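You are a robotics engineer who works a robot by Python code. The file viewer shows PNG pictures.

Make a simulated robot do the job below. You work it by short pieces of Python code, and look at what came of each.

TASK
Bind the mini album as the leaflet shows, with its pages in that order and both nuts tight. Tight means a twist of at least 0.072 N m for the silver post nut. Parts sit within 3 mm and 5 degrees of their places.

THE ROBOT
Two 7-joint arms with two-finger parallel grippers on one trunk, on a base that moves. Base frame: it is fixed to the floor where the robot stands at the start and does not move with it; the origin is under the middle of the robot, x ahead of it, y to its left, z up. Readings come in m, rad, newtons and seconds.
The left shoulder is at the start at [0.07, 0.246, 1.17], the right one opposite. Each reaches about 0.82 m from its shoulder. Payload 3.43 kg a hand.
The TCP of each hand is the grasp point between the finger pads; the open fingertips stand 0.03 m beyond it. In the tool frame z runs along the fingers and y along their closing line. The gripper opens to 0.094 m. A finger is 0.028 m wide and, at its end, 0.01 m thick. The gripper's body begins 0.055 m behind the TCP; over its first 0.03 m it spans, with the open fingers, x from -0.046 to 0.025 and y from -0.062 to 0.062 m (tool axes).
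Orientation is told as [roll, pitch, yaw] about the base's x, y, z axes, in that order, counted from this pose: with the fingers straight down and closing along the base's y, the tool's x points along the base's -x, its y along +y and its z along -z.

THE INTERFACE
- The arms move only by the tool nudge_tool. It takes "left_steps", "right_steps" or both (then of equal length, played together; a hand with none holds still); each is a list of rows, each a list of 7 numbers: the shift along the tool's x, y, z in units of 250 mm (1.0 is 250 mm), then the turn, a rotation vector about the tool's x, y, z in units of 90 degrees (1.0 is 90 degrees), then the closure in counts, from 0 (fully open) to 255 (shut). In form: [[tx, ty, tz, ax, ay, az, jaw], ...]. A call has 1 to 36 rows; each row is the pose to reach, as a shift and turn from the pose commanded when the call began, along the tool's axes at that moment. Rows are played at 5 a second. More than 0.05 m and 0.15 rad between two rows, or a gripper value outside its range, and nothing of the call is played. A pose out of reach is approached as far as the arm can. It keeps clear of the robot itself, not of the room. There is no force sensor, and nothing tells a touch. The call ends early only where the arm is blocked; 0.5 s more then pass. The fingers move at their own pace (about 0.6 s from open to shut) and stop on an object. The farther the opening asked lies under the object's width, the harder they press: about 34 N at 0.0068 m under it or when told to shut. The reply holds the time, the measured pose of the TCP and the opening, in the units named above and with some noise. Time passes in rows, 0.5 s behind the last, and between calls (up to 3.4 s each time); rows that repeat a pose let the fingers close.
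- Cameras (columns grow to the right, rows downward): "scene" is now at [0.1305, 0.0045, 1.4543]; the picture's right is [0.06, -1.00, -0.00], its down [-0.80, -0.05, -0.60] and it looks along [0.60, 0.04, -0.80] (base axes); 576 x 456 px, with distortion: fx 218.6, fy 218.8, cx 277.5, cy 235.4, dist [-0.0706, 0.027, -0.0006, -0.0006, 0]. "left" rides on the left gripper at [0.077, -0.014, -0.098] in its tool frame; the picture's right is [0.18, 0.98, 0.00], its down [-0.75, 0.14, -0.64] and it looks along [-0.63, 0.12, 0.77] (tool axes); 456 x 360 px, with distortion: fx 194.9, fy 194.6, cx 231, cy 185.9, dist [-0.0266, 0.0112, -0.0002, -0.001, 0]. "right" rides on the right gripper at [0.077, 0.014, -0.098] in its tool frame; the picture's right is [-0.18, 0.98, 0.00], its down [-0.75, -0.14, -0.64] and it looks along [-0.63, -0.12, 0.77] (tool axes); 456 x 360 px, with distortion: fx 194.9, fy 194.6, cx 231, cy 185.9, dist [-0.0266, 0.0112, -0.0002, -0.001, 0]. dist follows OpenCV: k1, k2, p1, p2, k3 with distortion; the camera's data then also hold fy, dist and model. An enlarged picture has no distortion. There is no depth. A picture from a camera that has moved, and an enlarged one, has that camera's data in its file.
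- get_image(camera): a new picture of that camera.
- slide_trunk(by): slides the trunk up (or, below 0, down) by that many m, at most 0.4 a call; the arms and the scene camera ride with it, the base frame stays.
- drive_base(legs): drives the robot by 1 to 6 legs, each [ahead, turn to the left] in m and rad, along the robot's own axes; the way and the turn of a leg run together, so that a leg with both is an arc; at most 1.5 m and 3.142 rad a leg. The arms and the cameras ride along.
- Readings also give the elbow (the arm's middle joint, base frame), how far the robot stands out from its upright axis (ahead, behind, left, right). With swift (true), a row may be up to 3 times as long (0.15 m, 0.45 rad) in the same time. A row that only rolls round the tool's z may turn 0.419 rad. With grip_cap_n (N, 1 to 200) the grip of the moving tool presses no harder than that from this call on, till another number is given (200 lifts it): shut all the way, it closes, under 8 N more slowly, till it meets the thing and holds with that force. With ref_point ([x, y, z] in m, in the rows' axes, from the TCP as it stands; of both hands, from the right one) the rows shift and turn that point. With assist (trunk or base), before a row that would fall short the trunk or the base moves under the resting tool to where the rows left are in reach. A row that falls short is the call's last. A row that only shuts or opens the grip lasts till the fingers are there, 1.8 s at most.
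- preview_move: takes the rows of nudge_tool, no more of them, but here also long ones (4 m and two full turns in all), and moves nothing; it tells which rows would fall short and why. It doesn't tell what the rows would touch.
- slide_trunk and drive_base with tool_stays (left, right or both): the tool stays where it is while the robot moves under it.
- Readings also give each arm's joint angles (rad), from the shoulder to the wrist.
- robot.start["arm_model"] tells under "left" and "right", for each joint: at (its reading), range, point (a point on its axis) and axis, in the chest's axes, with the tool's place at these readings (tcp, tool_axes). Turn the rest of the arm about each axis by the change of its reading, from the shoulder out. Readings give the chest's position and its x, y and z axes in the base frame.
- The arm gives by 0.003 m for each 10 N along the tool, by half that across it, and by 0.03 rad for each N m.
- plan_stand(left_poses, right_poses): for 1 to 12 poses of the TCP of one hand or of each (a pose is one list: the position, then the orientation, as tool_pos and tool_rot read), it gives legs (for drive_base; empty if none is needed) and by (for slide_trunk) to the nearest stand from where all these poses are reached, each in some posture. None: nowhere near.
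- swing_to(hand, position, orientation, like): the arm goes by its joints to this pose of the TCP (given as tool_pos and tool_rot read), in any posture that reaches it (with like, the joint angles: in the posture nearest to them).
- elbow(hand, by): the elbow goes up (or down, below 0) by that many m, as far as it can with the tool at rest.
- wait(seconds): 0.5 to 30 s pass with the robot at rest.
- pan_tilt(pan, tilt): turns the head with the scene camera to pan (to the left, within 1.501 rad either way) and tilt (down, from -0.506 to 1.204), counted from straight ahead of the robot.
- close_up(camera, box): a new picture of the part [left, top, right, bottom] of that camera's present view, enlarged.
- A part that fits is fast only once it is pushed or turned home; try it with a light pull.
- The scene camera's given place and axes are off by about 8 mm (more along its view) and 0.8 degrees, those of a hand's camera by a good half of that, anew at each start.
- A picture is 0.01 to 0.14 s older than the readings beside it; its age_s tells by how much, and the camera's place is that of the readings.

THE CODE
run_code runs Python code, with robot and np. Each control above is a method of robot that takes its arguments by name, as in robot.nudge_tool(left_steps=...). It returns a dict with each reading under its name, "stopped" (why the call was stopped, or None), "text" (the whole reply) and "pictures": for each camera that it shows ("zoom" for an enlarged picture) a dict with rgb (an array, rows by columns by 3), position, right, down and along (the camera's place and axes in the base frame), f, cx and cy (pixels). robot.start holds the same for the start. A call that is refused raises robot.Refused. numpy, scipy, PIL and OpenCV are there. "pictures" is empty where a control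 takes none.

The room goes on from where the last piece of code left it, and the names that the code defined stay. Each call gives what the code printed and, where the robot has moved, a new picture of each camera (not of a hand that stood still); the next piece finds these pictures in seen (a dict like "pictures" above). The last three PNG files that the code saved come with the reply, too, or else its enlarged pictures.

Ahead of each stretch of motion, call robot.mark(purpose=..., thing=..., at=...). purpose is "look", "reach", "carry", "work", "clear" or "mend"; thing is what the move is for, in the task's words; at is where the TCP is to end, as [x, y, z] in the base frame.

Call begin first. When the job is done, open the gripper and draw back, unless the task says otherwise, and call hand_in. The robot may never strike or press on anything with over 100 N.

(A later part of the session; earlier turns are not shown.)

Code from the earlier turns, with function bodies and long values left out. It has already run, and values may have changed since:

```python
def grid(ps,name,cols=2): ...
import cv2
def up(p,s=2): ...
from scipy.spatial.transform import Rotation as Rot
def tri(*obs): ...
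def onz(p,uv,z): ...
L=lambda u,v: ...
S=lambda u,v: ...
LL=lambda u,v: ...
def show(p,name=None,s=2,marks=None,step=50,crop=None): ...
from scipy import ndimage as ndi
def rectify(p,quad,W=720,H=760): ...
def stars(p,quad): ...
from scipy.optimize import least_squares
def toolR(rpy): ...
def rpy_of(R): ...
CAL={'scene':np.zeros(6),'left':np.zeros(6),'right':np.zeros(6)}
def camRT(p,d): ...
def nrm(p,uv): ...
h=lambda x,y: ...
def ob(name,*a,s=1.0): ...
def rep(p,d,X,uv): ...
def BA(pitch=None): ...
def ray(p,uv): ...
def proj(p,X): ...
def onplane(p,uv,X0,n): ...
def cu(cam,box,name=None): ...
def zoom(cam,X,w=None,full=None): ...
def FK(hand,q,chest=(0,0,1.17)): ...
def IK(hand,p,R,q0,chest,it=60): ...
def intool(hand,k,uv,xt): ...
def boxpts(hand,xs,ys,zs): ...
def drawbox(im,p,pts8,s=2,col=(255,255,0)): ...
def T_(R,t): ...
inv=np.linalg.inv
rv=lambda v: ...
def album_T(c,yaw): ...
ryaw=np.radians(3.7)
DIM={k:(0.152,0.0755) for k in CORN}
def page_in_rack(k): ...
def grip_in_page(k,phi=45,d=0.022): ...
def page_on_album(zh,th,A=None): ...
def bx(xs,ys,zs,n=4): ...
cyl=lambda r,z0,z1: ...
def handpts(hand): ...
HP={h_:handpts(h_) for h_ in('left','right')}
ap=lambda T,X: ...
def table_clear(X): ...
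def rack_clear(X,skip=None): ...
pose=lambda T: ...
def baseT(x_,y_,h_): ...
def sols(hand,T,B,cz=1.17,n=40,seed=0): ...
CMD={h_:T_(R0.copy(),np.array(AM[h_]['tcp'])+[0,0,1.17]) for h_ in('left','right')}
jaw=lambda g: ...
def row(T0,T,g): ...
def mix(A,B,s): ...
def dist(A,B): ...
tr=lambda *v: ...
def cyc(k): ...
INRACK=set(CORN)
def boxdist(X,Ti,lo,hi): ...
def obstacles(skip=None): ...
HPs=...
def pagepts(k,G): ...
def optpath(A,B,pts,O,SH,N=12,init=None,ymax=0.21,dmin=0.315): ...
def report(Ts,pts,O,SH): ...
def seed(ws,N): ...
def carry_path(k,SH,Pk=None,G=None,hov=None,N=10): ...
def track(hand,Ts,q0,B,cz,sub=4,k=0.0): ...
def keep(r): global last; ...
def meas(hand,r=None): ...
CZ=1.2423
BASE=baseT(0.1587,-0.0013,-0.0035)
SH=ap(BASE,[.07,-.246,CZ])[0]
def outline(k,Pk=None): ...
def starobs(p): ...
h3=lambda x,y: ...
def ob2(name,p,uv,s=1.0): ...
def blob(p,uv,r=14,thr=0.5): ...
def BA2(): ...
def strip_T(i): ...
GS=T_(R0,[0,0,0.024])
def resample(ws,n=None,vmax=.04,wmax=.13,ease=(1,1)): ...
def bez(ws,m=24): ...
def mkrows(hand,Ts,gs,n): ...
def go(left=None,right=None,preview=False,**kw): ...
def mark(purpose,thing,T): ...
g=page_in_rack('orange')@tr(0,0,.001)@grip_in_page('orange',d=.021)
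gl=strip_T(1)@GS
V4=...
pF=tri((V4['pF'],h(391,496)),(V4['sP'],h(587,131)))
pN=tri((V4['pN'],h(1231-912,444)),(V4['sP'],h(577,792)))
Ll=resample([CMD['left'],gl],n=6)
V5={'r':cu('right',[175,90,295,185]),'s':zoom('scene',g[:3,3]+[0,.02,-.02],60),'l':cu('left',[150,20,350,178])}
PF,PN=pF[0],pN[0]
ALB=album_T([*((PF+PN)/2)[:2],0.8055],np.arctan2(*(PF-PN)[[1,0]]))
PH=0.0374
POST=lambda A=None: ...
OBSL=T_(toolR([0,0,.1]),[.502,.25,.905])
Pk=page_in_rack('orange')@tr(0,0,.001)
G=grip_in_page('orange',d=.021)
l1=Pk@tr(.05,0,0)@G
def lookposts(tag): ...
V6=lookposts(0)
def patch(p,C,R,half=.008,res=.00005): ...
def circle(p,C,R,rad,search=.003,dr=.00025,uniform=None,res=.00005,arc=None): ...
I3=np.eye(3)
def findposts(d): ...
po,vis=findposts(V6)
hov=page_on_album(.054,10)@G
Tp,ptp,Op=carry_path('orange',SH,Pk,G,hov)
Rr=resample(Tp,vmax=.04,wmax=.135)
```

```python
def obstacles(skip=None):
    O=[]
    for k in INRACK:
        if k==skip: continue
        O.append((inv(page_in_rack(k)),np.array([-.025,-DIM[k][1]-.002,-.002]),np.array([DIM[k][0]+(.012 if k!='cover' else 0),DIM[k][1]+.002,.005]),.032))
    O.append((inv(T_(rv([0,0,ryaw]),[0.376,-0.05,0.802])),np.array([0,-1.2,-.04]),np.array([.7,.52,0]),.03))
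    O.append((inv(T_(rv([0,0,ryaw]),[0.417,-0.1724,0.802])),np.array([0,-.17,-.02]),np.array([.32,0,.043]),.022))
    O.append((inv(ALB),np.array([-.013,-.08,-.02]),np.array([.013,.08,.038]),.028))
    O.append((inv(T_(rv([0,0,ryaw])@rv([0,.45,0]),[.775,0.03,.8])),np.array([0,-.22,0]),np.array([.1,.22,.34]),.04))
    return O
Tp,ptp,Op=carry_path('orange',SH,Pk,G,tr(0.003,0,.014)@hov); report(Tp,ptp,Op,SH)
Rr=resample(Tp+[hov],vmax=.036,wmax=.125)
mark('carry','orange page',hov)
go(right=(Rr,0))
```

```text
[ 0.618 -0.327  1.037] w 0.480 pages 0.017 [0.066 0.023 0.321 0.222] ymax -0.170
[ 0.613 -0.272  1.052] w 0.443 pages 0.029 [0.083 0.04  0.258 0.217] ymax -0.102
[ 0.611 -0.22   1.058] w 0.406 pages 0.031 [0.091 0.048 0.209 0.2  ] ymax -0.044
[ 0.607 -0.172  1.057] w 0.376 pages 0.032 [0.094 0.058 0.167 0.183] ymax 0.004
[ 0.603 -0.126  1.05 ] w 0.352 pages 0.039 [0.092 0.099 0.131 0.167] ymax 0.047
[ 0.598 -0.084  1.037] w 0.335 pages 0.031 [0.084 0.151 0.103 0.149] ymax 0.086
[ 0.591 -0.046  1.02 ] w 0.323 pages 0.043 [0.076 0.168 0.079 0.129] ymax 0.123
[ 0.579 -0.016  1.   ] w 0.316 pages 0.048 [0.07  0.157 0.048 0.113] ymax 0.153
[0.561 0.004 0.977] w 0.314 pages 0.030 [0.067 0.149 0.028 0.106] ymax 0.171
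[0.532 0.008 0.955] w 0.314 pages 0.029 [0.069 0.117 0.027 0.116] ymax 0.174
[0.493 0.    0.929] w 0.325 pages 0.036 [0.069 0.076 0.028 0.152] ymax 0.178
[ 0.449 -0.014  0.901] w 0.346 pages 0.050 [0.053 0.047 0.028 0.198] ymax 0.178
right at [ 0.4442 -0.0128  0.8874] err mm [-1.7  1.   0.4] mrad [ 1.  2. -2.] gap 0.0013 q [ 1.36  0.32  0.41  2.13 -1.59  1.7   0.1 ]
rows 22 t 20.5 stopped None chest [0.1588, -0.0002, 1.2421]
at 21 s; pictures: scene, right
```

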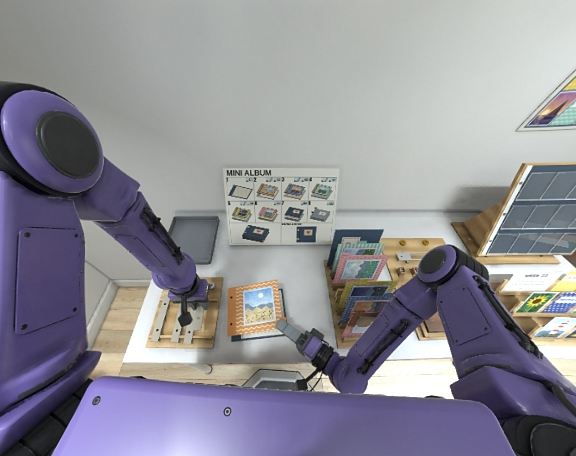

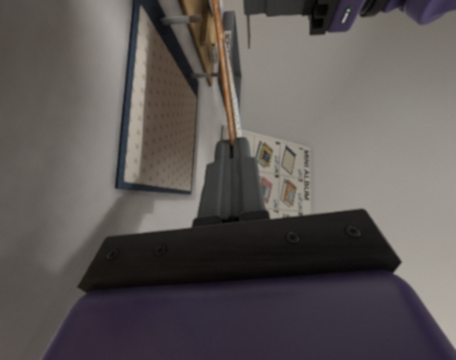

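```python
print(last['right_elbow'])
def armclear(hand='right'):
    t,R,pp_,_=FK(hand,last[hand+'_joint angles'],(0,0,CZ)); pp_=ap(BASE,pp_)
    X=np.array([a+(b-a)*s for a,b in((pp_[3],pp_[4]),(pp_[4],pp_[5])) for s in np.linspace(0,1,10)])
    return min(boxdist(X,Ti,lo,hi).min() for Ti,lo,hi,m in obstacles()[:-4] or [(np.eye(4),9,10,0)])
INRACK.discard('orange'); print('forearm axis to pages',armclear())
Pn=CMD['right']@inv(G); Hp=ap(Pn,[[0,.042,.001],[0,-.042,.001]])
def lookholes(Hp):
    return {'pF':zoom('left',Hp[0],64),'pN':zoom('left',Hp[1],64),'sP':zoom('scene',Hp.mean(0),48),'l':cu('left',[0,0,456,360]),'s':zoom('scene',Hp.mean(0)+[0,-.07,0],80),'r':cu('right',[130,0,280,118])}
V7=lookholes(Hp)
grid([show(V7[k],s=1,marks=proj(V7[k],np.vstack([Hp,POST()]))) for k in V7],'a.png',3)
print(V6['l']['position'],V7['l']['position'],V6['sP']['position'],V7['sP']['position'])
```

```text
[0.4942, -0.3276, 1.1575]
forearm axis to pages 0.0557226197867239
[0.4272 0.2287 1.0048] [0.4272 0.2286 1.0047] [0.2881 0.0039 1.5269] [0.2882 0.0041 1.5262]
at 21 s; pictures: a.png
```

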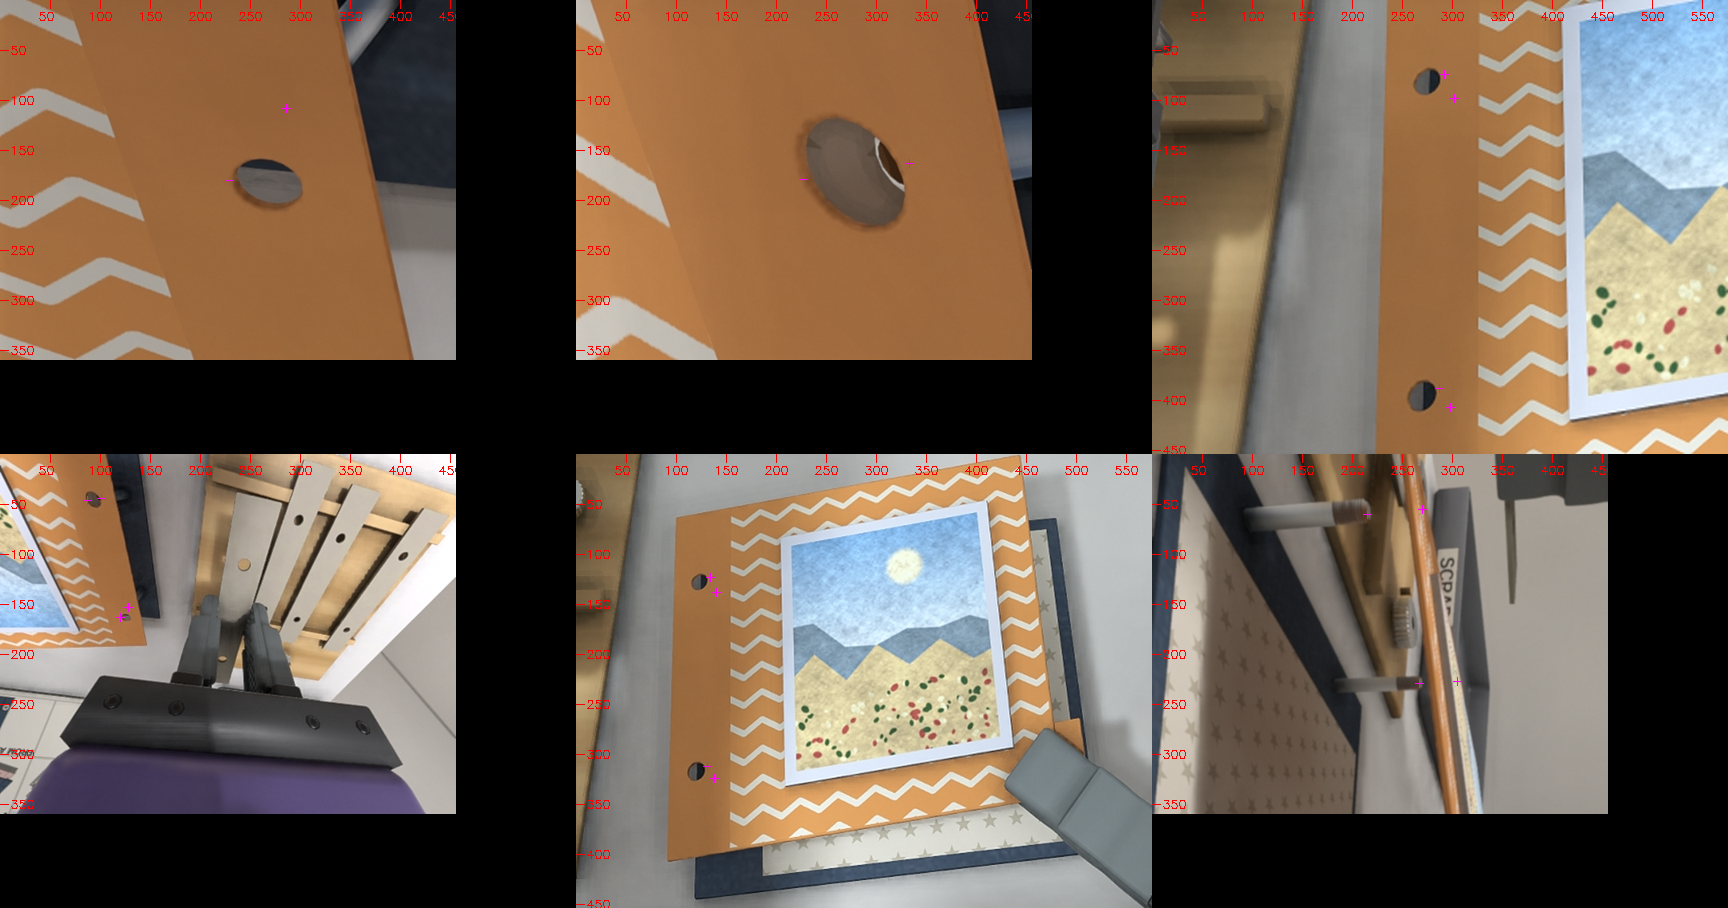

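```python
p=cu('scene',[300,222,470,400]); 
t,R,pp_,_=FK('right',last['right_joint angles'],(0,0,CZ)); pp_=ap(BASE,pp_); print(pp_)
X=np.array([a+(b-a)*s for a,b in((pp_[3],pp_[4]),(pp_[4],pp_[5])) for s in np.linspace(0,1,10)])
show(p,'a.png',marks=proj(p,np.vstack([X]+[outline(k)[:2] for k in INRACK])))
Ti,lo,hi=inv(page_in_rack('stain')),np.array([-.025,-.0755,-.002]),np.array([.152,.0755,.002])
print(boxdist(X,Ti,lo,hi))
def swivel(T,q0):
    Tl=inv(BASE)@T; q,e=IK('right',Tl[:3,3],Tl[:3,:3],q0,(0,0,CZ)); out=[]
    for i in range(14):
        t,R,pp,axs=FK('right',q,(0,0,CZ)); J=np.vstack([np.cross(axs,t-pp).T,axs.T]); nsp=np.linalg.svd(J)[2][-1]
        pw=ap(BASE,pp); X=np.array([a+(b-a)*s for a,b in((pw[3],pw[4]),(pw[4],pw[5])) for s in np.linspace(0,1,10)])
        print(q.round(2),pw[3].round(3),'%.3f'%boxdist(X,Ti,lo,hi).min())
        if FK('right',q+.01*nsp,(0,0,CZ))[2][3][1]>pp[3][1]: nsp=-nsp
        q,e=IK('right',Tl[:3,3],Tl[:3,:3],q+.15*nsp,(0,0,CZ))
swivel(page_on_album(.025,10)@G,last['right_joint angles'])
```

```text
[[ 0.228  -0.1784  1.2424]
 [ 0.2277 -0.2476  1.2424]
 [ 0.3085 -0.2749  1.2256]
 [ 0.4949 -0.3273  1.1589]
 [ 0.4591 -0.2772  1.0665]
 [ 0.3351 -0.1663  0.9113]
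 [ 0.3673 -0.1222  0.9045]]
[0.1783 0.1678 0.1573 0.1468 0.1364 0.1261 0.116  0.1059 0.0961 0.0864 0.0864 0.0735 0.0652 0.0636 0.069  0.0784 0.0879 0.0973 0.1071 0.1182]
[ 1.29  0.29  0.41  2.01 -1.62  1.7   0.14] [ 0.49  -0.319  1.137] 0.050
[ 1.24  0.37  0.47  2.01 -1.63  1.61  0.14] [ 0.479 -0.341  1.129] 0.054
[ 1.2   0.45  0.53  2.01 -1.65  1.51  0.15] [ 0.467 -0.361  1.121] 0.058
[ 1.14  0.53  0.6   2.01 -1.67  1.42  0.16] [ 0.453 -0.379  1.113] 0.064
[ 1.08  0.59  0.68  2.01 -1.69  1.33  0.17] [ 0.437 -0.395  1.105] 0.071
[ 1.02  0.66  0.76  2.01 -1.7   1.24  0.18] [ 0.421 -0.409  1.097] 0.079
[ 0.94  0.71  0.84  2.01 -1.72  1.16  0.19] [ 0.405 -0.42   1.089] 0.089
[ 0.87  0.76  0.93  2.01 -1.74  1.08  0.2 ] [ 0.389 -0.43   1.082] 0.101
[ 0.79  0.8   1.02  2.01 -1.76  1.01  0.22] [ 0.372 -0.437  1.076] 0.111
[ 0.7   0.83  1.11  2.01 -1.78  0.94  0.23] [ 0.357 -0.443  1.07 ] 0.112
[ 0.62  0.85  1.21  2.01 -1.81  0.87  0.25] [ 0.341 -0.448  1.064] 0.113
[ 0.53  0.87  1.31  2.01 -1.83  0.81  0.27] [ 0.326 -0.451  1.059] 0.113
[ 0.44  0.88  1.4   2.01 -1.86  0.75  0.29] [ 0.311 -0.453  1.054] 0.113
[ 0.35  0.89  1.5   2.01 -1.89  0.69  0.32] [ 0.296 -0.454  1.049] 0.113
at 21 s; pictures: a.png
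```

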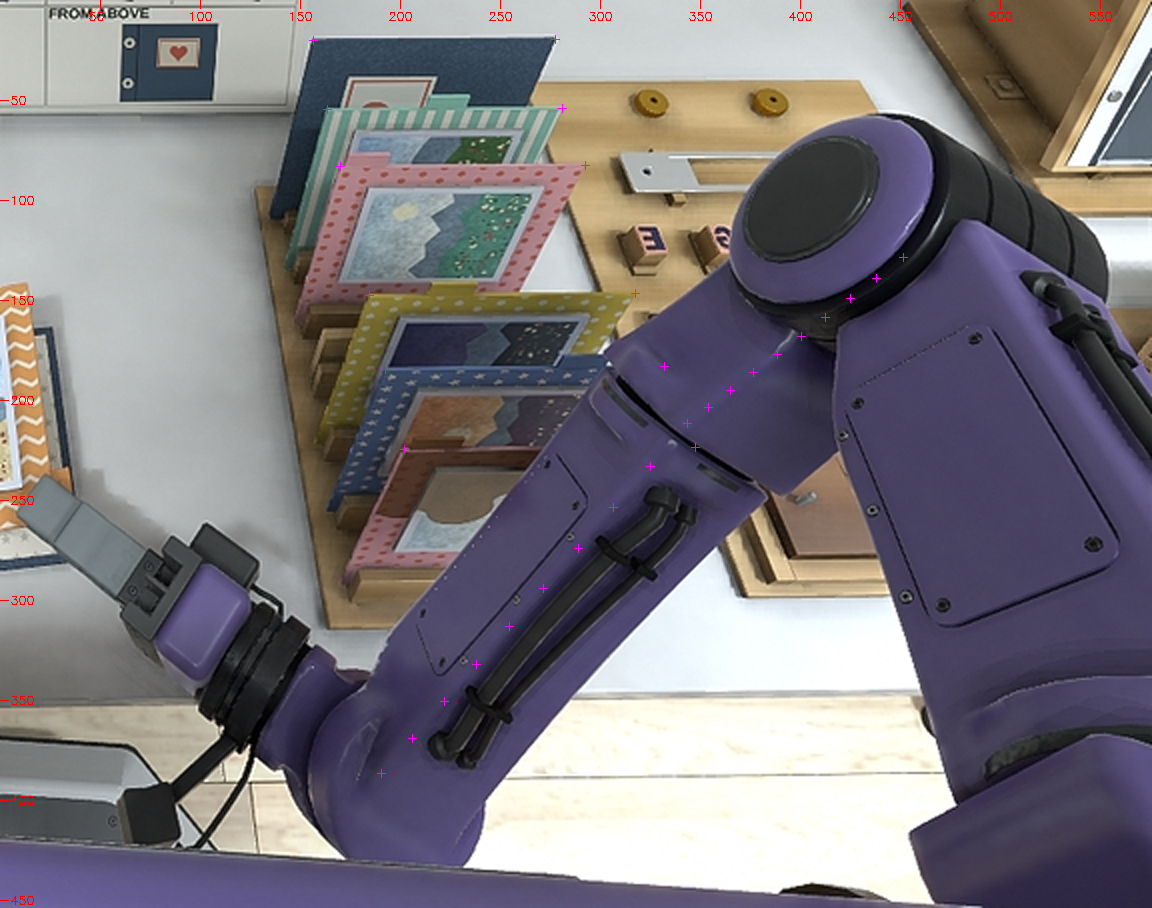

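```python
mark('carry','orange page',hov)
r=keep(robot.elbow(hand='right',by=-0.055)); print(r['time_s'],r['right_elbow'],r['right_joint angles'],r['right_tool_pos'],r['stopped'],armclear())
def findholes(d,Pn,th=.001,search=.007):
    Hp=ap(Pn,[[0,.042,th],[0,-.042,th]]); out=[];vis=[]
    for k,i in(('pF',0),('pN',1)):
        b=circle(d['sP'],Hp[i],Pn[:3,:3],.00375,search,.0003,'out',res=.00007); a=circle(d[k],Hp[i],Pn[:3,:3],.00375,search,.00015,'out',res=.00007); vis+=[a[2],b[2]]
        X,e=tri((d[k],a[0]),(d['sP'],b[0])); print(k,'hole',X,e); out.append((a[0],b[0],X))
    return out,vis
V7=lookholes(Hp); ho,vis=findholes(V7,Pn); grid(vis,'a.png',4)
print(V7['l']['position'],V7['sP']['position'])
```

```text
22.0 [0.4071, -0.4264, 1.1048] [1.019, 0.744, 0.813, 2.122, -1.662, 1.155, 0.134] [0.4446, -0.0127, 0.8873] None 0.08862065860393312
pF hole [0.5412 0.1654 0.8603] [0.0007, 0.0007]
pN hole [0.4583 0.1511 0.8596] [0.0002, 0.0002]
[0.4274 0.2288 1.0045] [0.2886 0.0043 1.5273]
at 22 s; pictures: scene, a.png
```

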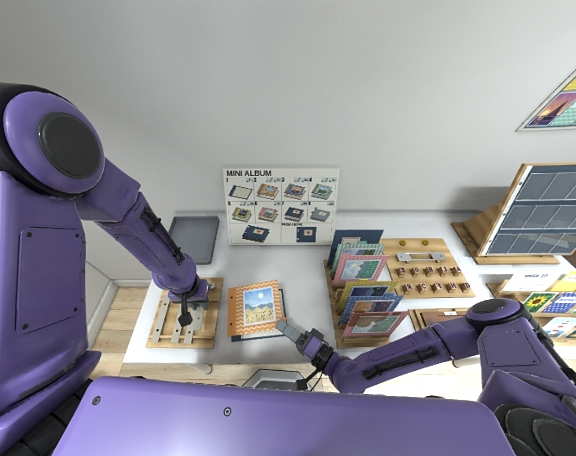

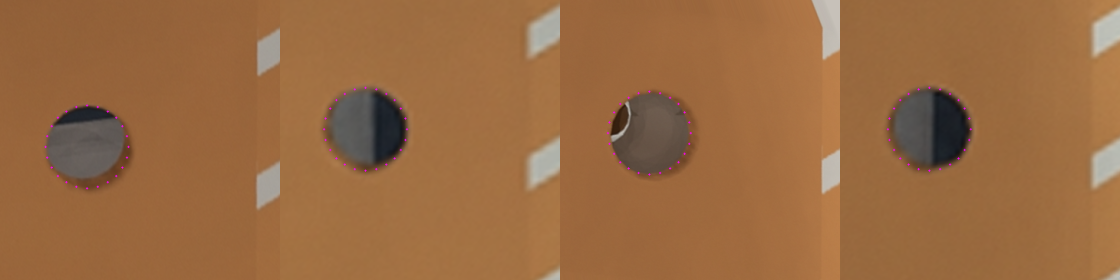

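```python
POSEK=('position','right','down','along')
def fitcam(p,obs):
    # obs: (picture of the same camera and moment, pixel, world point); smallest correction that makes them agree
    d0=CAL[p['cam']]
    def f(d):
        return np.r_[d/np.array([.001]*3+[.002]*3),np.concatenate([rep(q,d0+d,X,uv)/q['f']*np.linalg.norm(X-q['position'])/.0001 for q,uv,X in obs])]
    s=least_squares(f,np.zeros(6),x_scale=.001); return d0+s.x
def adopt(p,ref,shift=(0,0,0)):
    q=dict(p)
    for k in POSEK: q[k]=np.array(ref[k])
    q['position']=q['position']+shift; q['d']=ref.get('d',CAL[ref['cam']]); return q
def regshift(ref,new,C,half=.02,res=.0002):
    a,_=patch(ref,np.array(C,float),I3,half,res); b,_=patch(adopt(new,ref),np.array(C,float),I3,half,res)
    def gm(im):
        g_=ndi.gaussian_filter(np.log(im.astype(np.float32).mean(2)+15),1.5); return np.float32(np.hypot(ndi.sobel(g_,0),ndi.sobel(g_,1)))
    cc,Mw=cv2.findTransformECC(gm(a),gm(b),np.eye(2,3,dtype=np.float32),cv2.MOTION_TRANSLATION,(3,100,1e-6),None,5)
    return -np.r_[Mw[:,2]*res,0],cc
dl=fitcam(V6['l'],[(V6[k],proj(V6[k],po[k][0]),POST()[i]) for i,k in enumerate(('pF','pN'))])
ds=fitcam(V6['sP'],[(V6['sP'],proj(V6['sP'],POST()[i]+[-.00025,.00018,0]),POST()[i]) for i in(0,1)])
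print((dl-CAL['left'])*1000,(ds-CAL['scene'])*1000)
for k in('pF','pN','l'): V6[k]['d']=dl
V6['sP']['d']=ds
for C in([.52,.30,.822],[.45,.30,.822]): print('left',regshift(V6['l'],V7['l'],C,.025,.0004))
print('scene',regshift(V6['sP'],V7['sP'],[.543,.222,.812],.01,.0002))
V4['s']['d']=None; V4['s'].pop('d')
NL=ap(ALB,[-.013,-.0795,0])[0]
print('scene corner V4->V7',regshift(V4['s'],V7['s'],NL+[-.003,-.002,0],.008,.0002),V4['s']['position'],V6['sP']['position'],V7['s']['position'])
print([V[k]['along'] for V,k in((V4,'s'),(V6,'sP'),(V7,'s'))],[V[k]['right'] for V,k in((V4,'s'),(V6,'sP'),(V7,'s'))])
```

```text
[-0.8442 -1.2779  2.2887  1.0873  0.5287  0.1744] [ 0.059  -0.0602  0.0724  0.2031  0.1729 -0.0663]
left (array([-0.    , -0.0001, -0.    ], dtype=float32), 0.9944615980597694)
left (array([ 0.0002, -0.0001, -0.    ], dtype=float32), 0.9954344243074147)
scene (array([ 0.0004,  0.0004, -0.    ], dtype=float32), 0.9234871481492712)
scene corner V4->V7 (array([ 0.0004,  0.0003, -0.    ], dtype=float32), 0.9841141476335553) [0.2884 0.004  1.5269] [0.2881 0.0039 1.5269] [0.2886 0.0043 1.5273]
[array([ 0.601 ,  0.0336, -0.7985]), array([ 0.6012,  0.0335, -0.7984]), array([ 0.6009,  0.0334, -0.7986])] [array([ 0.0557, -0.9984, -0.0001]), array([ 0.0556, -0.9985, -0.0001]), array([ 0.0557, -0.9984,  0.0002])]
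at 22 s; pictures: none, as the robot has not moved
```

```python
def holes3d(d,ref,Pn,th=.001,search=.007):
    sft=regshift(ref['l'],d['l'],[.50,.33,.822],.03,.0004)[0]
    e={k:adopt(d[k],ref['l'],sft) for k in('pF','pN')}; e['sP']=dict(d['sP'],d=ds)
    ho,vis=findholes(e,Pn,th,search); print('left shift',sft*1000)
    return np.array([a[2] for a in ho]),vis
def page_from_holes(H,Pn,lever,th=.001):
    # page pose from both hole centres (top face) and a point that stays in the grip
    c=H.mean(0); v=H[0]-H[1]; v/=np.linalg.norm(v); a=ap(Pn,[lever[0],lever[1],th])[0]-c
    n=np.cross(a,v); n/=np.linalg.norm(n); u=np.cross(v,n)
    return T_(np.stack([u,v,n],1),c-th*n)
H,vis=holes3d(V7,V6,Pn); print(H,np.linalg.norm(H[0]-H[1]),(H-POST())*1000)
Pm=page_from_holes(H,Pn,(.14,-.065)); D=inv(Pn)@Pm; print(D[:3,3]*1000,np.degrees(Rot.from_matrix(D[:3,:3]).as_rotvec()))
Gm=inv(Pm)@CMD['right']
for zh,th in((.040,9),(.034,9),(.026,10),(.022,11),(.018,12),(.012,14)):
    T=page_on_album(zh,th)@Gm; X=ap(T,HP['right']); print(zh,th,'table %.4f'%(table_clear(X)-.002),'rack %.3f'%rack_clear(X),T[:3,3])
```

```text
pF hole [0.5415 0.1651 0.8589] [0.0, 0.0]
pN hole [0.4585 0.1511 0.859 ] [0.0, 0.0]
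left shift [-0.02   -0.1324 -0.    ]
[[0.5415 0.1651 0.8589]
 [0.4585 0.1511 0.859 ]] 0.08412054656772314 [[-1.1904  4.8159 15.9796]
 [-1.2581  4.4904 16.0703]]
[-4.8127 -0.4491 -0.7345] [-0.0236 -0.2802  0.2188]
0.04 9 table 0.0223 rack 0.044 [ 0.4465 -0.0186  0.8709]
0.034 9 table 0.0163 rack 0.044 [ 0.4465 -0.0186  0.8649]
0.026 10 table 0.0116 rack 0.043 [ 0.4465 -0.0182  0.8597]
0.022 11 table 0.0108 rack 0.044 [ 0.4464 -0.0177  0.8585]
0.018 12 table 0.0101 rack 0.044 [ 0.4463 -0.0171  0.8573]
0.012 14 table 0.0107 rack 0.045 [ 0.4461 -0.0158  0.8568]
at 22 s; pictures: none, as the robot has not moved
```

```python
for k in DIM:
    if k!='cover': DIM[k]=(0.157,0.0755)
T1=page_on_album(.0415,9.5)@Gm
mark('carry','orange page',page_on_album(.022,11)@Gm)
go(right=(resample(bez([CMD['right'],tr(0,0,.006)@T1,T1]),n=4),0))
Pn=CMD['right']@inv(Gm); V8=lookholes(ap(Pn,[[0,.042,.001],[0,-.042,.001]]))
H,vis=holes3d(V8,V6,Pn,search=.003); print((H-POST())*1000,last['right_elbow'],armclear())
grid([show(V8[k],s=1) for k in V8],'a.png',3); grid(vis,'b.png',4)
```

```text
right at [ 0.4471 -0.02    0.8737] err mm [ 0.6 -1.6 -0.1] mrad [-2.  4.  1.] gap 0.0013 q [ 1.01  0.74  0.8   2.07 -1.71  1.17  0.19]
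rows 4 t 23.2 stopped None chest [0.1588, -0.0009, 1.2431]
pF hole [0.5429 0.1591 0.8473] [0.0002, 0.0002]
pN hole [0.4599 0.145  0.8482] [0.0, 0.0]
left shift [-0.0687 -0.1264 -0.    ]
[[ 0.2824 -1.241   4.3905]
 [ 0.1039 -1.6158  5.313 ]] [0.4079, -0.4267, 1.1021] 0.08697791090826748
at 23 s; pictures: scene, right, a.png, b.png
```

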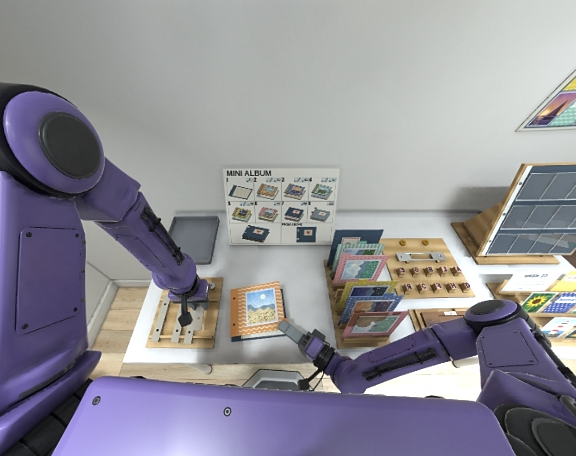

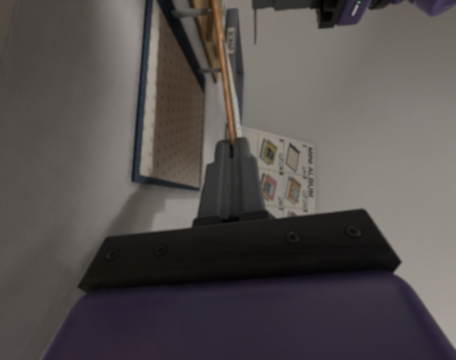

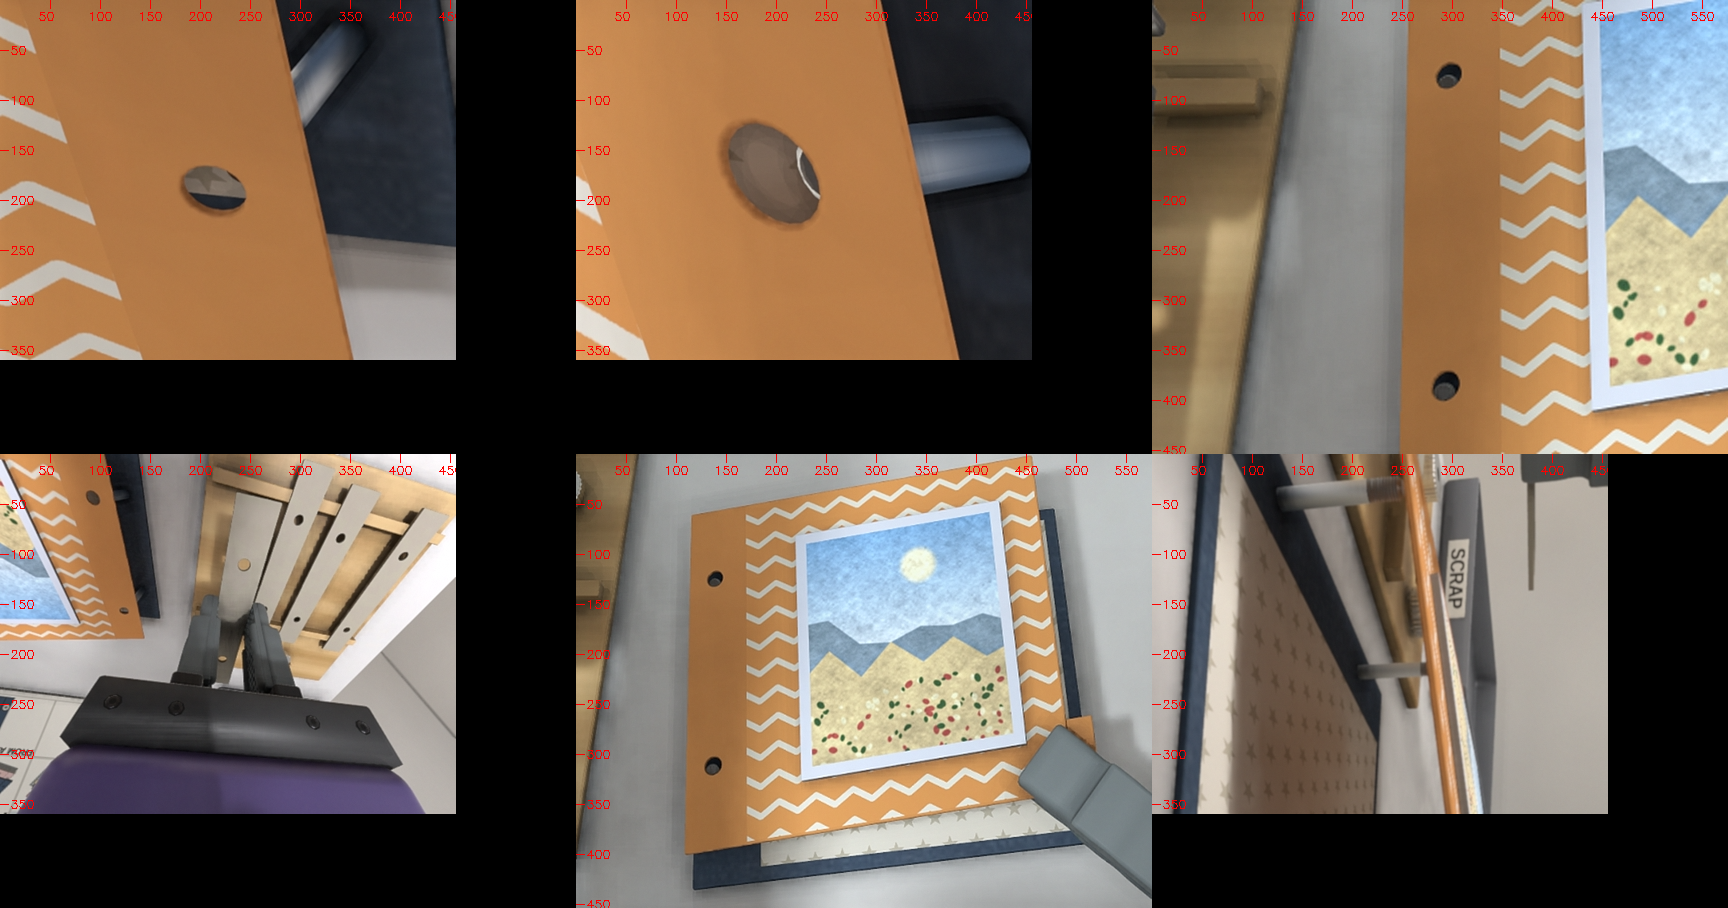

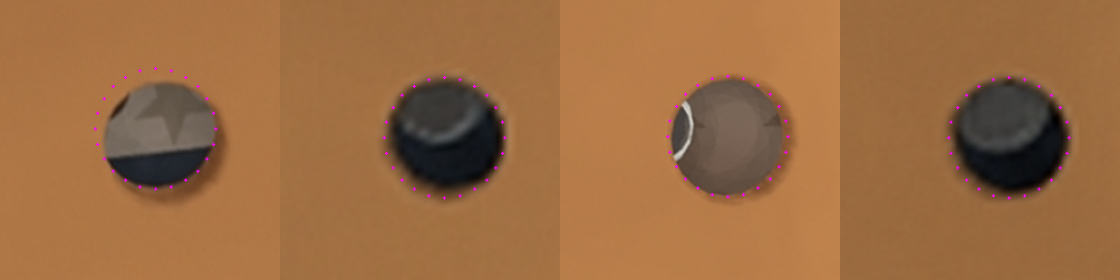

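```python
def lens(p,C,R,rad=.00375,t=.002,search=.004,dr=.0002,res=.00006):
    # centre (mid-thickness) of a through hole, from the outline of what is seen through it
    im,n=patch(p,C,R,rad+search+.002,res); g_=ndi.gaussian_filter(im.astype(float),(1.5,1.5,0)); m=int(search/res)
    d=R.T@(C-ray(p,(0,0))[0]); o=d[:2]/abs(d[2])*t/2
    pts=[]
    for a in np.linspace(0,2*np.pi,72,endpoint=False):
        e=np.array([np.cos(a),np.sin(a)])
        for sg in(1,-1):
            q=sg*o+rad*e
            if np.linalg.norm(q+sg*o)<=rad: pts.append((q,e))
    def S(q): dx,dy=np.round(q/res).astype(int); return g_[n-m+dy:n+m+1+dy,n-m+dx:n+m+1+dx]
    sc=sum(np.sqrt(np.linalg.norm(S(q+dr*e)-S(q-dr*e),axis=2)+2) for q,e in pts)/len(pts)
    sc=ndi.gaussian_filter(sc,1); j,i=np.unravel_index(sc.argmax(),sc.shape)
    X=C+(i-m)*res*R[:,0]+(j-m)*res*R[:,1]; vis=im.copy()
    for q,e in pts[::2]: cv2.circle(vis,(int(round(n+i-m+q[0]/res)),int(round(n+j-m+q[1]/res))),1,(255,0,255),-1)
    return proj(p,X),X,cv2.resize(vis,(280,280),interpolation=cv2.INTER_AREA),sc.max()
for t_ in(.001,.0015,.002,.0025):
    print(t_,[[round(lens(V8[k],ap(Pn,[0,s_,0])[0],Pn[:3,:3],rad,t_)[3],2) for k,s_ in(('pF',.042),('pN',-.042))] for rad in(.0036,.00375,.0039,.004)])
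def holes3d(d,ref,Pn,t=.002,rad=.00375,search=.005):
    sft=regshift(ref['l'],d['l'],[.50,.33,.822],.03,.0004)[0]; Hp=ap(Pn,[[0,.042,0],[0,-.042,0]]); s_=dict(d['sP'],d=ds); H=[];vis=[]
    for i,k in enumerate(('pF','pN')):
        l_=adopt(d[k],ref['l'],sft); a=lens(l_,Hp[i],Pn[:3,:3],rad,t,search); b=lens(s_,Hp[i],Pn[:3,:3],rad,t,search,.0003); vis+=[a[2],b[2]]
        X,e=tri((l_,a[0]),(s_,b[0])); H.append(X); print(k,'hole-post mm',((X-POST()[i])*1000).round(2),e)
    print('spacing %.4f'%np.linalg.norm(H[0]-H[1]),'left shift',(sft*1000).round(2))
    return np.array(H),vis
H,vis=holes3d(V8,V6,Pn); grid(vis,'b.png',4)
```

```text
0.001 [[np.float64(7.69), np.float64(6.38)], [np.float64(8.26), np.float64(7.78)], [np.float64(6.99), np.float64(7.34)], [np.float64(6.7), np.float64(7.49)]]
0.0015 [[np.float64(6.69), np.float64(5.92)], [np.float64(7.95), np.float64(7.27)], [np.float64(8.21), np.float64(7.86)], [np.float64(7.44), np.float64(7.29)]]
0.002 [[np.float64(5.9), np.float64(5.86)], [np.float64(6.98), np.float64(6.86)], [np.float64(7.99), np.float64(7.65)], [np.float64(8.18), np.float64(7.56)]]
0.0025 [[np.float64(5.85), np.float64(5.87)], [np.float64(6.11), np.float64(6.27)], [np.float64(7.1), np.float64(7.56)], [np.float64(7.6), np.float64(7.71)]]
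pF hole-post mm [ 0.21 -1.38  4.87] [0.0001, 0.0001]
pN hole-post mm [ 0.13 -1.7   4.98] [0.0, 0.0]
spacing 0.0841 left shift [-0.07 -0.13 -0.  ]
at 23 s; pictures: b.png
```

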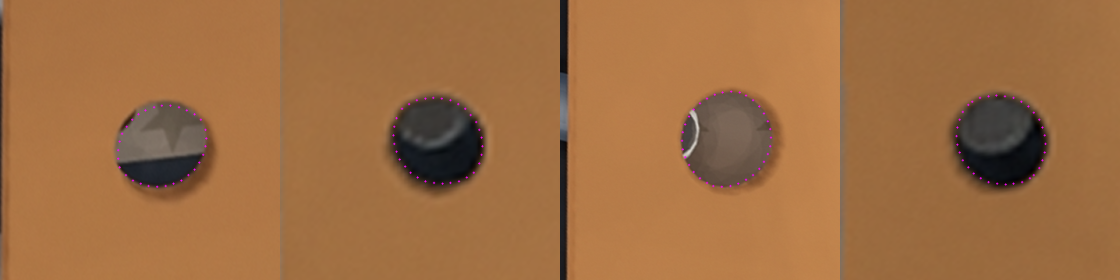

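```python
Pm=page_from_holes(H,Pn,(.14,-.065),0); Gm=inv(Pm)@CMD['right']
Ta=page_on_album(.0405,9.5)@Gm; Tb=page_on_album(.029,9.5)@Gm
mark('carry','orange page',page_on_album(.022,11)@Gm)
go(right=([Ta,Ta]+resample([Ta,Tb],n=4),0))
Pn=CMD['right']@inv(Gm); V9=lookholes(ap(Pn,[[0,.042,.001],[0,-.042,.001]]))
grid([show(V9[k],s=1,marks=proj(V9[k],np.vstack([POST(),ap(Pn,[[0,.042,.001],[0,-.042,.001]])]))) for k in V9],'a.png',3)
```

```text
right at [ 0.4451 -0.0164  0.8613] err mm [-0.6  0.2  0.3] mrad [0. 0. 0.] gap 0.0013 q [ 0.96  0.72  0.82  2.02 -1.73  1.18  0.2 ]
rows 6 t 24.7 stopped None chest [0.1588, -0.0008, 1.2434]
at 25 s; pictures: scene, right, a.png
```

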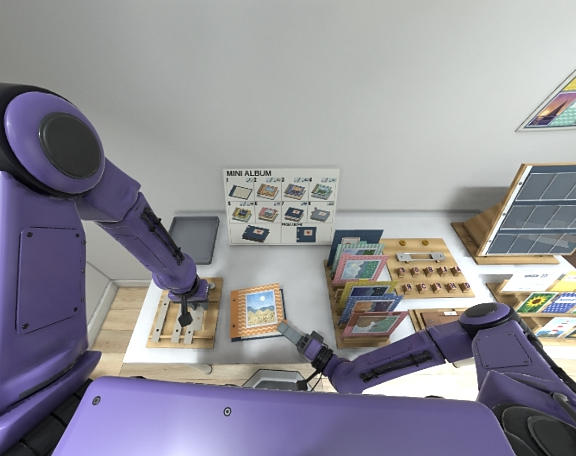

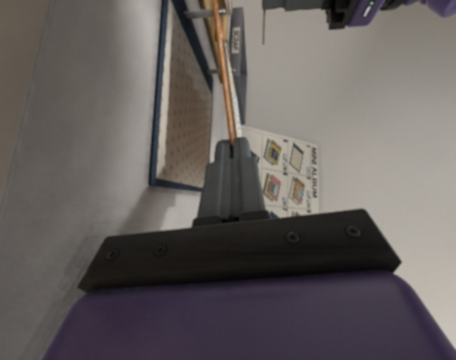

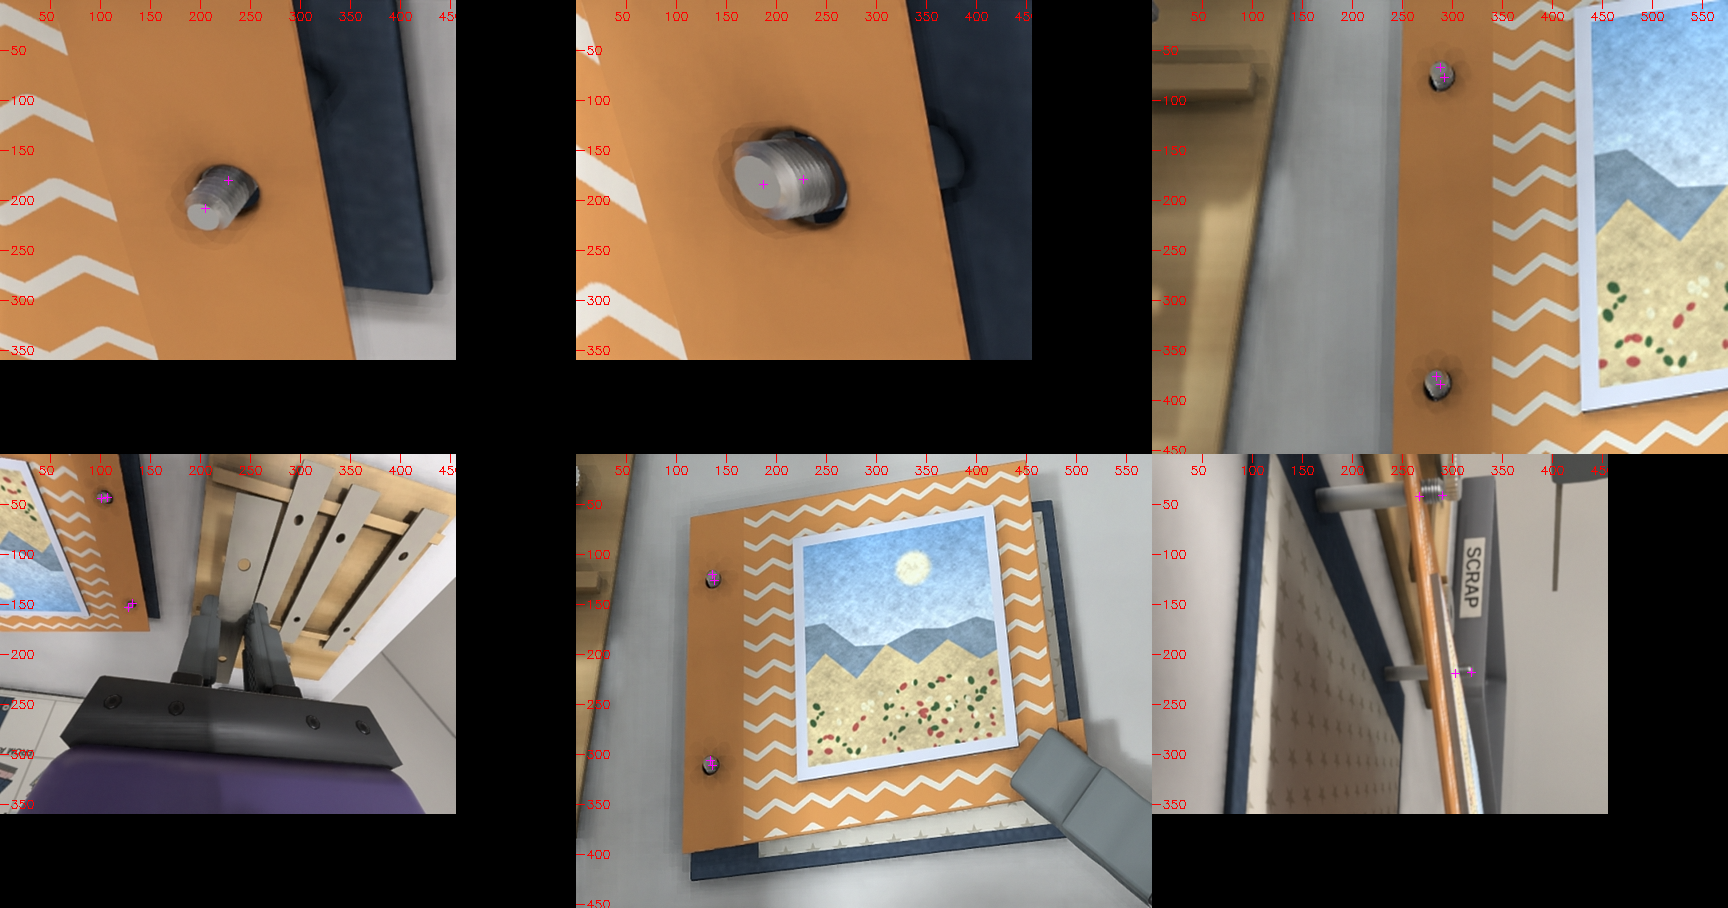

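```python
def fingerpts(gap,side=-1):
    return np.vstack([bx((-.014,.014),sorted((side*gap/2,side*(gap/2+.010))),(.012,.03),3),bx((-.014,.014),sorted((side*gap/2,side*(gap/2+.019))),(-.055,.012),5)])
def release_gap(T,pile,margin=.004):
    for gp in np.arange(.07,.004,-.002):
        X=ap(T,fingerpts(gp)); Y=ap(inv(ALB),X); over=(Y[:,0]<.172)&(Y[:,1]>-.084)
        if (Y[over,2].min()>pile+margin) and X[:,2].min()>.802+.006: return gp
    return .004
Tc_=page_on_album(.008,15.5)@Gm; gp=release_gap(Tc_,0); print(gp,table_clear(ap(Tc_,HP['right']))-.002)
down=resample([page_on_album(z,t_)@Gm for z,t_ in zip(np.linspace(.029,.008,5),np.linspace(9.5,15.5,5))],n=5)
mark('carry','orange page',Tc_)
go(right=(down+[Tc_]*3,[0]*5+[gp*.3,gp*.65,gp]))
out=Tc_@tr(0,0,-.04)
mark('clear','orange page',out)
go(right=(resample([Tc_,out],n=5),gp))
V10={'s':zoom('scene',ap(ALB,[.07,0,0])[0],80),'l':cu('left',[0,0,240,190]),'r':cu('right',[80,0,330,197])}
grid([show(V10[k],s=1) for k in V10],'a.png',3)
```

```text
0.04799999999999999 0.011211131214282079
right at [ 0.4449 -0.0137  0.8567] err mm [-0.2 -0.7  0.2] mrad [-2.  1. -3.] gap 0.0483 q [ 0.97  0.71  0.83  2.05 -1.6   1.14  0.05]
rows 8 t 26.7 stopped None chest [0.1587, -0.0009, 1.2434]
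right at [ 0.4209 -0.0443  0.8643] err mm [-0.5  0.   0.4] mrad [-2.  1. -3.] gap 0.0483 q [ 0.98  0.82  0.75  2.13 -1.71  1.17  0.06]
rows 5 t 28.2 stopped None chest [0.1587, -0.001, 1.2434]
at 28 s; pictures: scene, right, a.png
```

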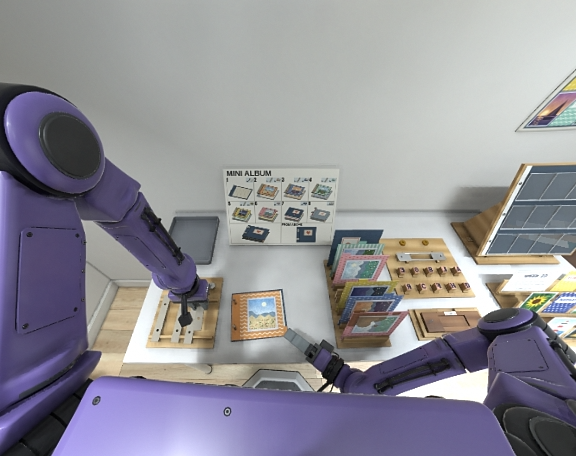

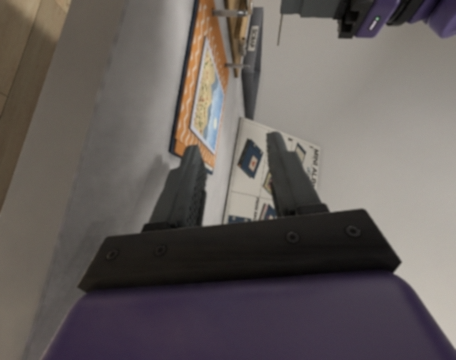

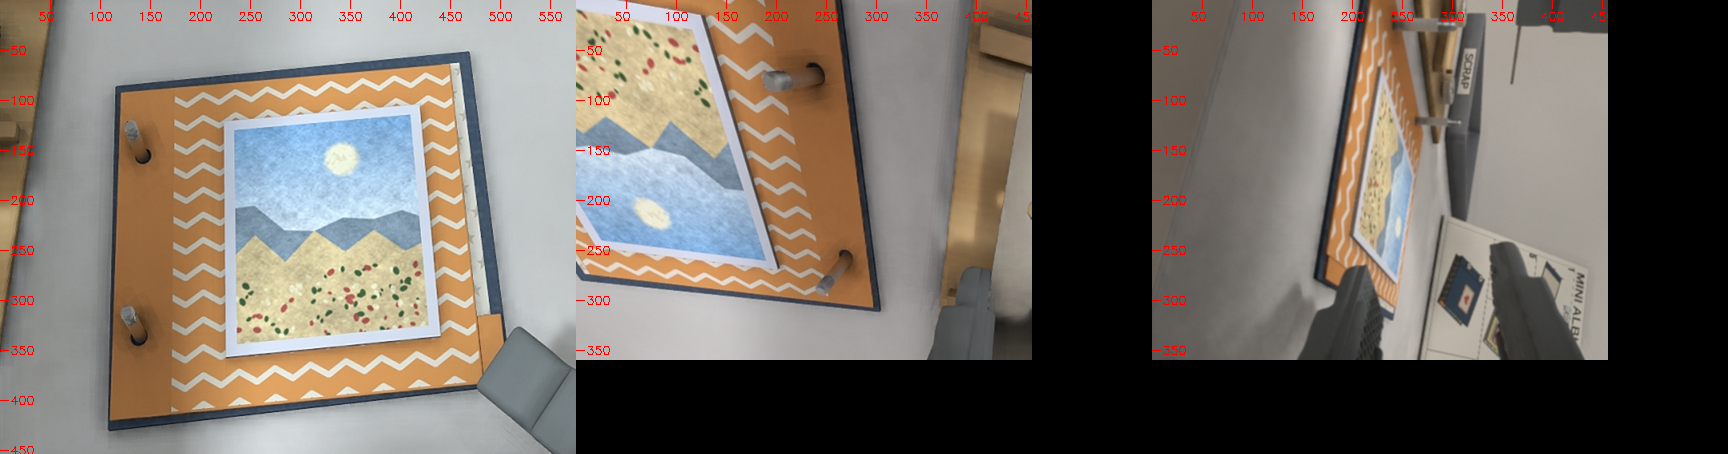

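```python
from scipy.optimize import brentq
def strip_in_hand(ref=None):
    St=CMD['left']@inv(GS); Hs=ap(St,[[.042,0,-.0015],[-.042,0,-.0015]])
    f=robot.get_image(camera='left')['pictures']['left']; f['cam']='left'
    ps=[zoom('left',X,56,f) for X in Hs]
    if ref is not None: ps=[adopt(p,ref) for p in ps]
    res=[lens(p,X,St[:3,:3],.00385,.003,.004) for p,X in zip(ps,Hs)]; n=St[:3,2]
    at=lambda dz:np.array([onplane(p,r_[0],Hs[0]+dz*n,n) for p,r_ in zip(ps,res)])
    dz=brentq(lambda dz:np.linalg.norm(np.diff(at(dz),axis=0))-.084,-.01,.01); H=at(dz)
    x_=(H[0]-H[1])/.084; Sm=T_(np.stack([x_,np.cross(n,x_),n],1),H.mean(0)); print('strip dz %.4f'%dz,'in tool',ap(inv(CMD['left']),H)*1000)
    return Sm,[r_[2] for r_ in res]+[cv2.resize(p['rgb'],(355,280)) for p in ps]
Sm,vis=strip_in_hand(V6['l']); grid(vis,'a.png',4)
Gs=inv(Sm)@CMD['left']
def strip_on_album(z): return ALB@T_(rv([0,0,np.pi/2]),[0,0,z])
print((strip_on_album(PH+.006)@Gs)[:3,3])
HPe=HPs
def return_path(k,A):
    g=page_in_rack(k)@tr(0,0,.001)@grip_in_page(k,d=.021); pre=g@tr(0,0,-.04); O=obstacles()
    m1=tr(.07,.05,.07)@A; m2=mix(A,pre,.45); m2[:3,3]=[.57,-.04,1.04]; m3=mix(A,pre,.85); m3[:3,3]=[pre[0,3]+.03,-.25,1.07]
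    Ts=optpath(A,pre,HPe,O,SH,init=seed([A,m1,m2,m3,pre],10))
    return [A]+Ts+[pre],g,O
Tr,g,Or=return_path('blue',CMD['right']); report(Tr,HPe,Or,SH)
def forearm_report(Ts,k=0.0):
    O=obstacles()[:-4]
    for q,e,el in track('right',Ts,last['right_joint angles'],BASE,CZ,k=k):
        pw=ap(BASE,FK('right',q,(0,0,CZ))[2]); X=np.array([a+(b-a)*s for a,b in((pw[3],pw[4]),(pw[4],pw[5])) for s in np.linspace(0,1,10)])
        print(q.round(2),'%.4f'%e,el.round(2),'forearm %.3f'%min(boxdist(X,Ti,lo,hi).min() for Ti,lo,hi,m in O))
forearm_report(Tr)
Rr=resample(Tr,vmax=.042,wmax=.135); go(right=(Rr,.018),preview=True)
```

```text
strip dz -0.0001 in tool [[-44.547    0.3109  25.5863]
 [ 39.453    0.371   25.5863]]
[0.4988 0.1527 0.8745]
[ 0.421 -0.044  0.864] w 0.357 pages 0.048 [0.021 0.027 0.139 0.33 ] ymax -0.007
[ 0.457 -0.016  0.883] w 0.326 pages 0.043 [0.045 0.059 0.116 0.296] ymax 0.024
[0.489 0.004 0.904] w 0.315 pages 0.030 [0.064 0.101 0.109 0.269] ymax 0.043
[0.512 0.007 0.932] w 0.314 pages 0.030 [0.091 0.127 0.123 0.257] ymax 0.045
[ 0.527 -0.007  0.965] w 0.315 pages 0.037 [0.123 0.139 0.157 0.26 ] ymax 0.031
[ 0.534 -0.035  0.998] w 0.315 pages 0.035 [0.157 0.152 0.202 0.27 ] ymax 0.005
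[ 0.537 -0.073  1.029] w 0.318 pages 0.031 [0.188 0.17  0.253 0.284] ymax -0.034
[ 0.537 -0.12   1.051] w 0.329 pages 0.034 [0.212 0.178 0.303 0.29 ] ymax -0.081
[ 0.535 -0.173  1.064] w 0.349 pages 0.034 [0.224 0.181 0.352 0.297] ymax -0.136
[ 0.532 -0.231  1.065] w 0.375 pages 0.039 [0.217 0.176 0.401 0.311] ymax -0.196
[ 0.53  -0.293  1.05 ] w 0.404 pages 0.029 [0.208 0.171 0.447 0.328] ymax -0.260
[ 0.53  -0.361  1.015] w 0.428 pages 0.011 [0.179 0.136 0.495 0.335] ymax -0.329
[ 0.98  0.81  0.75  2.13 -1.72  1.17  0.05] 0.0000 [ 0.39 -0.44  1.11] forearm 0.112
[ 1.17  0.76  0.8   2.25 -1.16  0.99 -0.31] 0.0000 [ 0.43 -0.43  1.14] forearm 0.085
[ 1.45  0.63  0.79  2.29 -0.65  0.91 -0.55] 0.0000 [ 0.47 -0.4   1.19] forearm 0.066
[ 1.72  0.56  0.74  2.29 -0.3   0.66 -0.59] 0.0000 [ 0.48 -0.39  1.26] forearm 0.081
[ 1.92  0.61  0.69  2.29 -0.17  0.33 -0.56] 0.0000 [ 0.47 -0.4   1.31] forearm 0.100
[ 2.06  0.75  0.63  2.29 -0.15  0.   -0.55] 0.0000 [ 0.44 -0.43  1.33] forearm 0.123
[ 2.17  0.94  0.58  2.28 -0.16 -0.33 -0.57] 0.0000 [ 0.39 -0.47  1.33] forearm 0.145
[ 2.24  1.16  0.54  2.24 -0.16 -0.66 -0.64] 0.0000 [ 0.34 -0.51  1.3 ] forearm 0.156
[ 2.3   1.35  0.51  2.16 -0.14 -1.   -0.72] 0.0000 [ 0.3  -0.53  1.27] forearm 0.160
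[ 2.35  1.5   0.5   2.06 -0.13 -1.32 -0.78] 0.0000 [ 0.27 -0.54  1.25] forearm 0.174
[ 2.38  1.6   0.51  1.94 -0.16 -1.59 -0.84] 0.0000 [ 0.25 -0.54  1.23] forearm 0.200
[ 2.39  1.65  0.53  1.84 -0.34 -1.74 -0.93] 0.0000 [ 0.24 -0.54  1.22] forearm 0.227
PREVIEW 21 every row is in reach
at 28 s; pictures: scene, a.png
```

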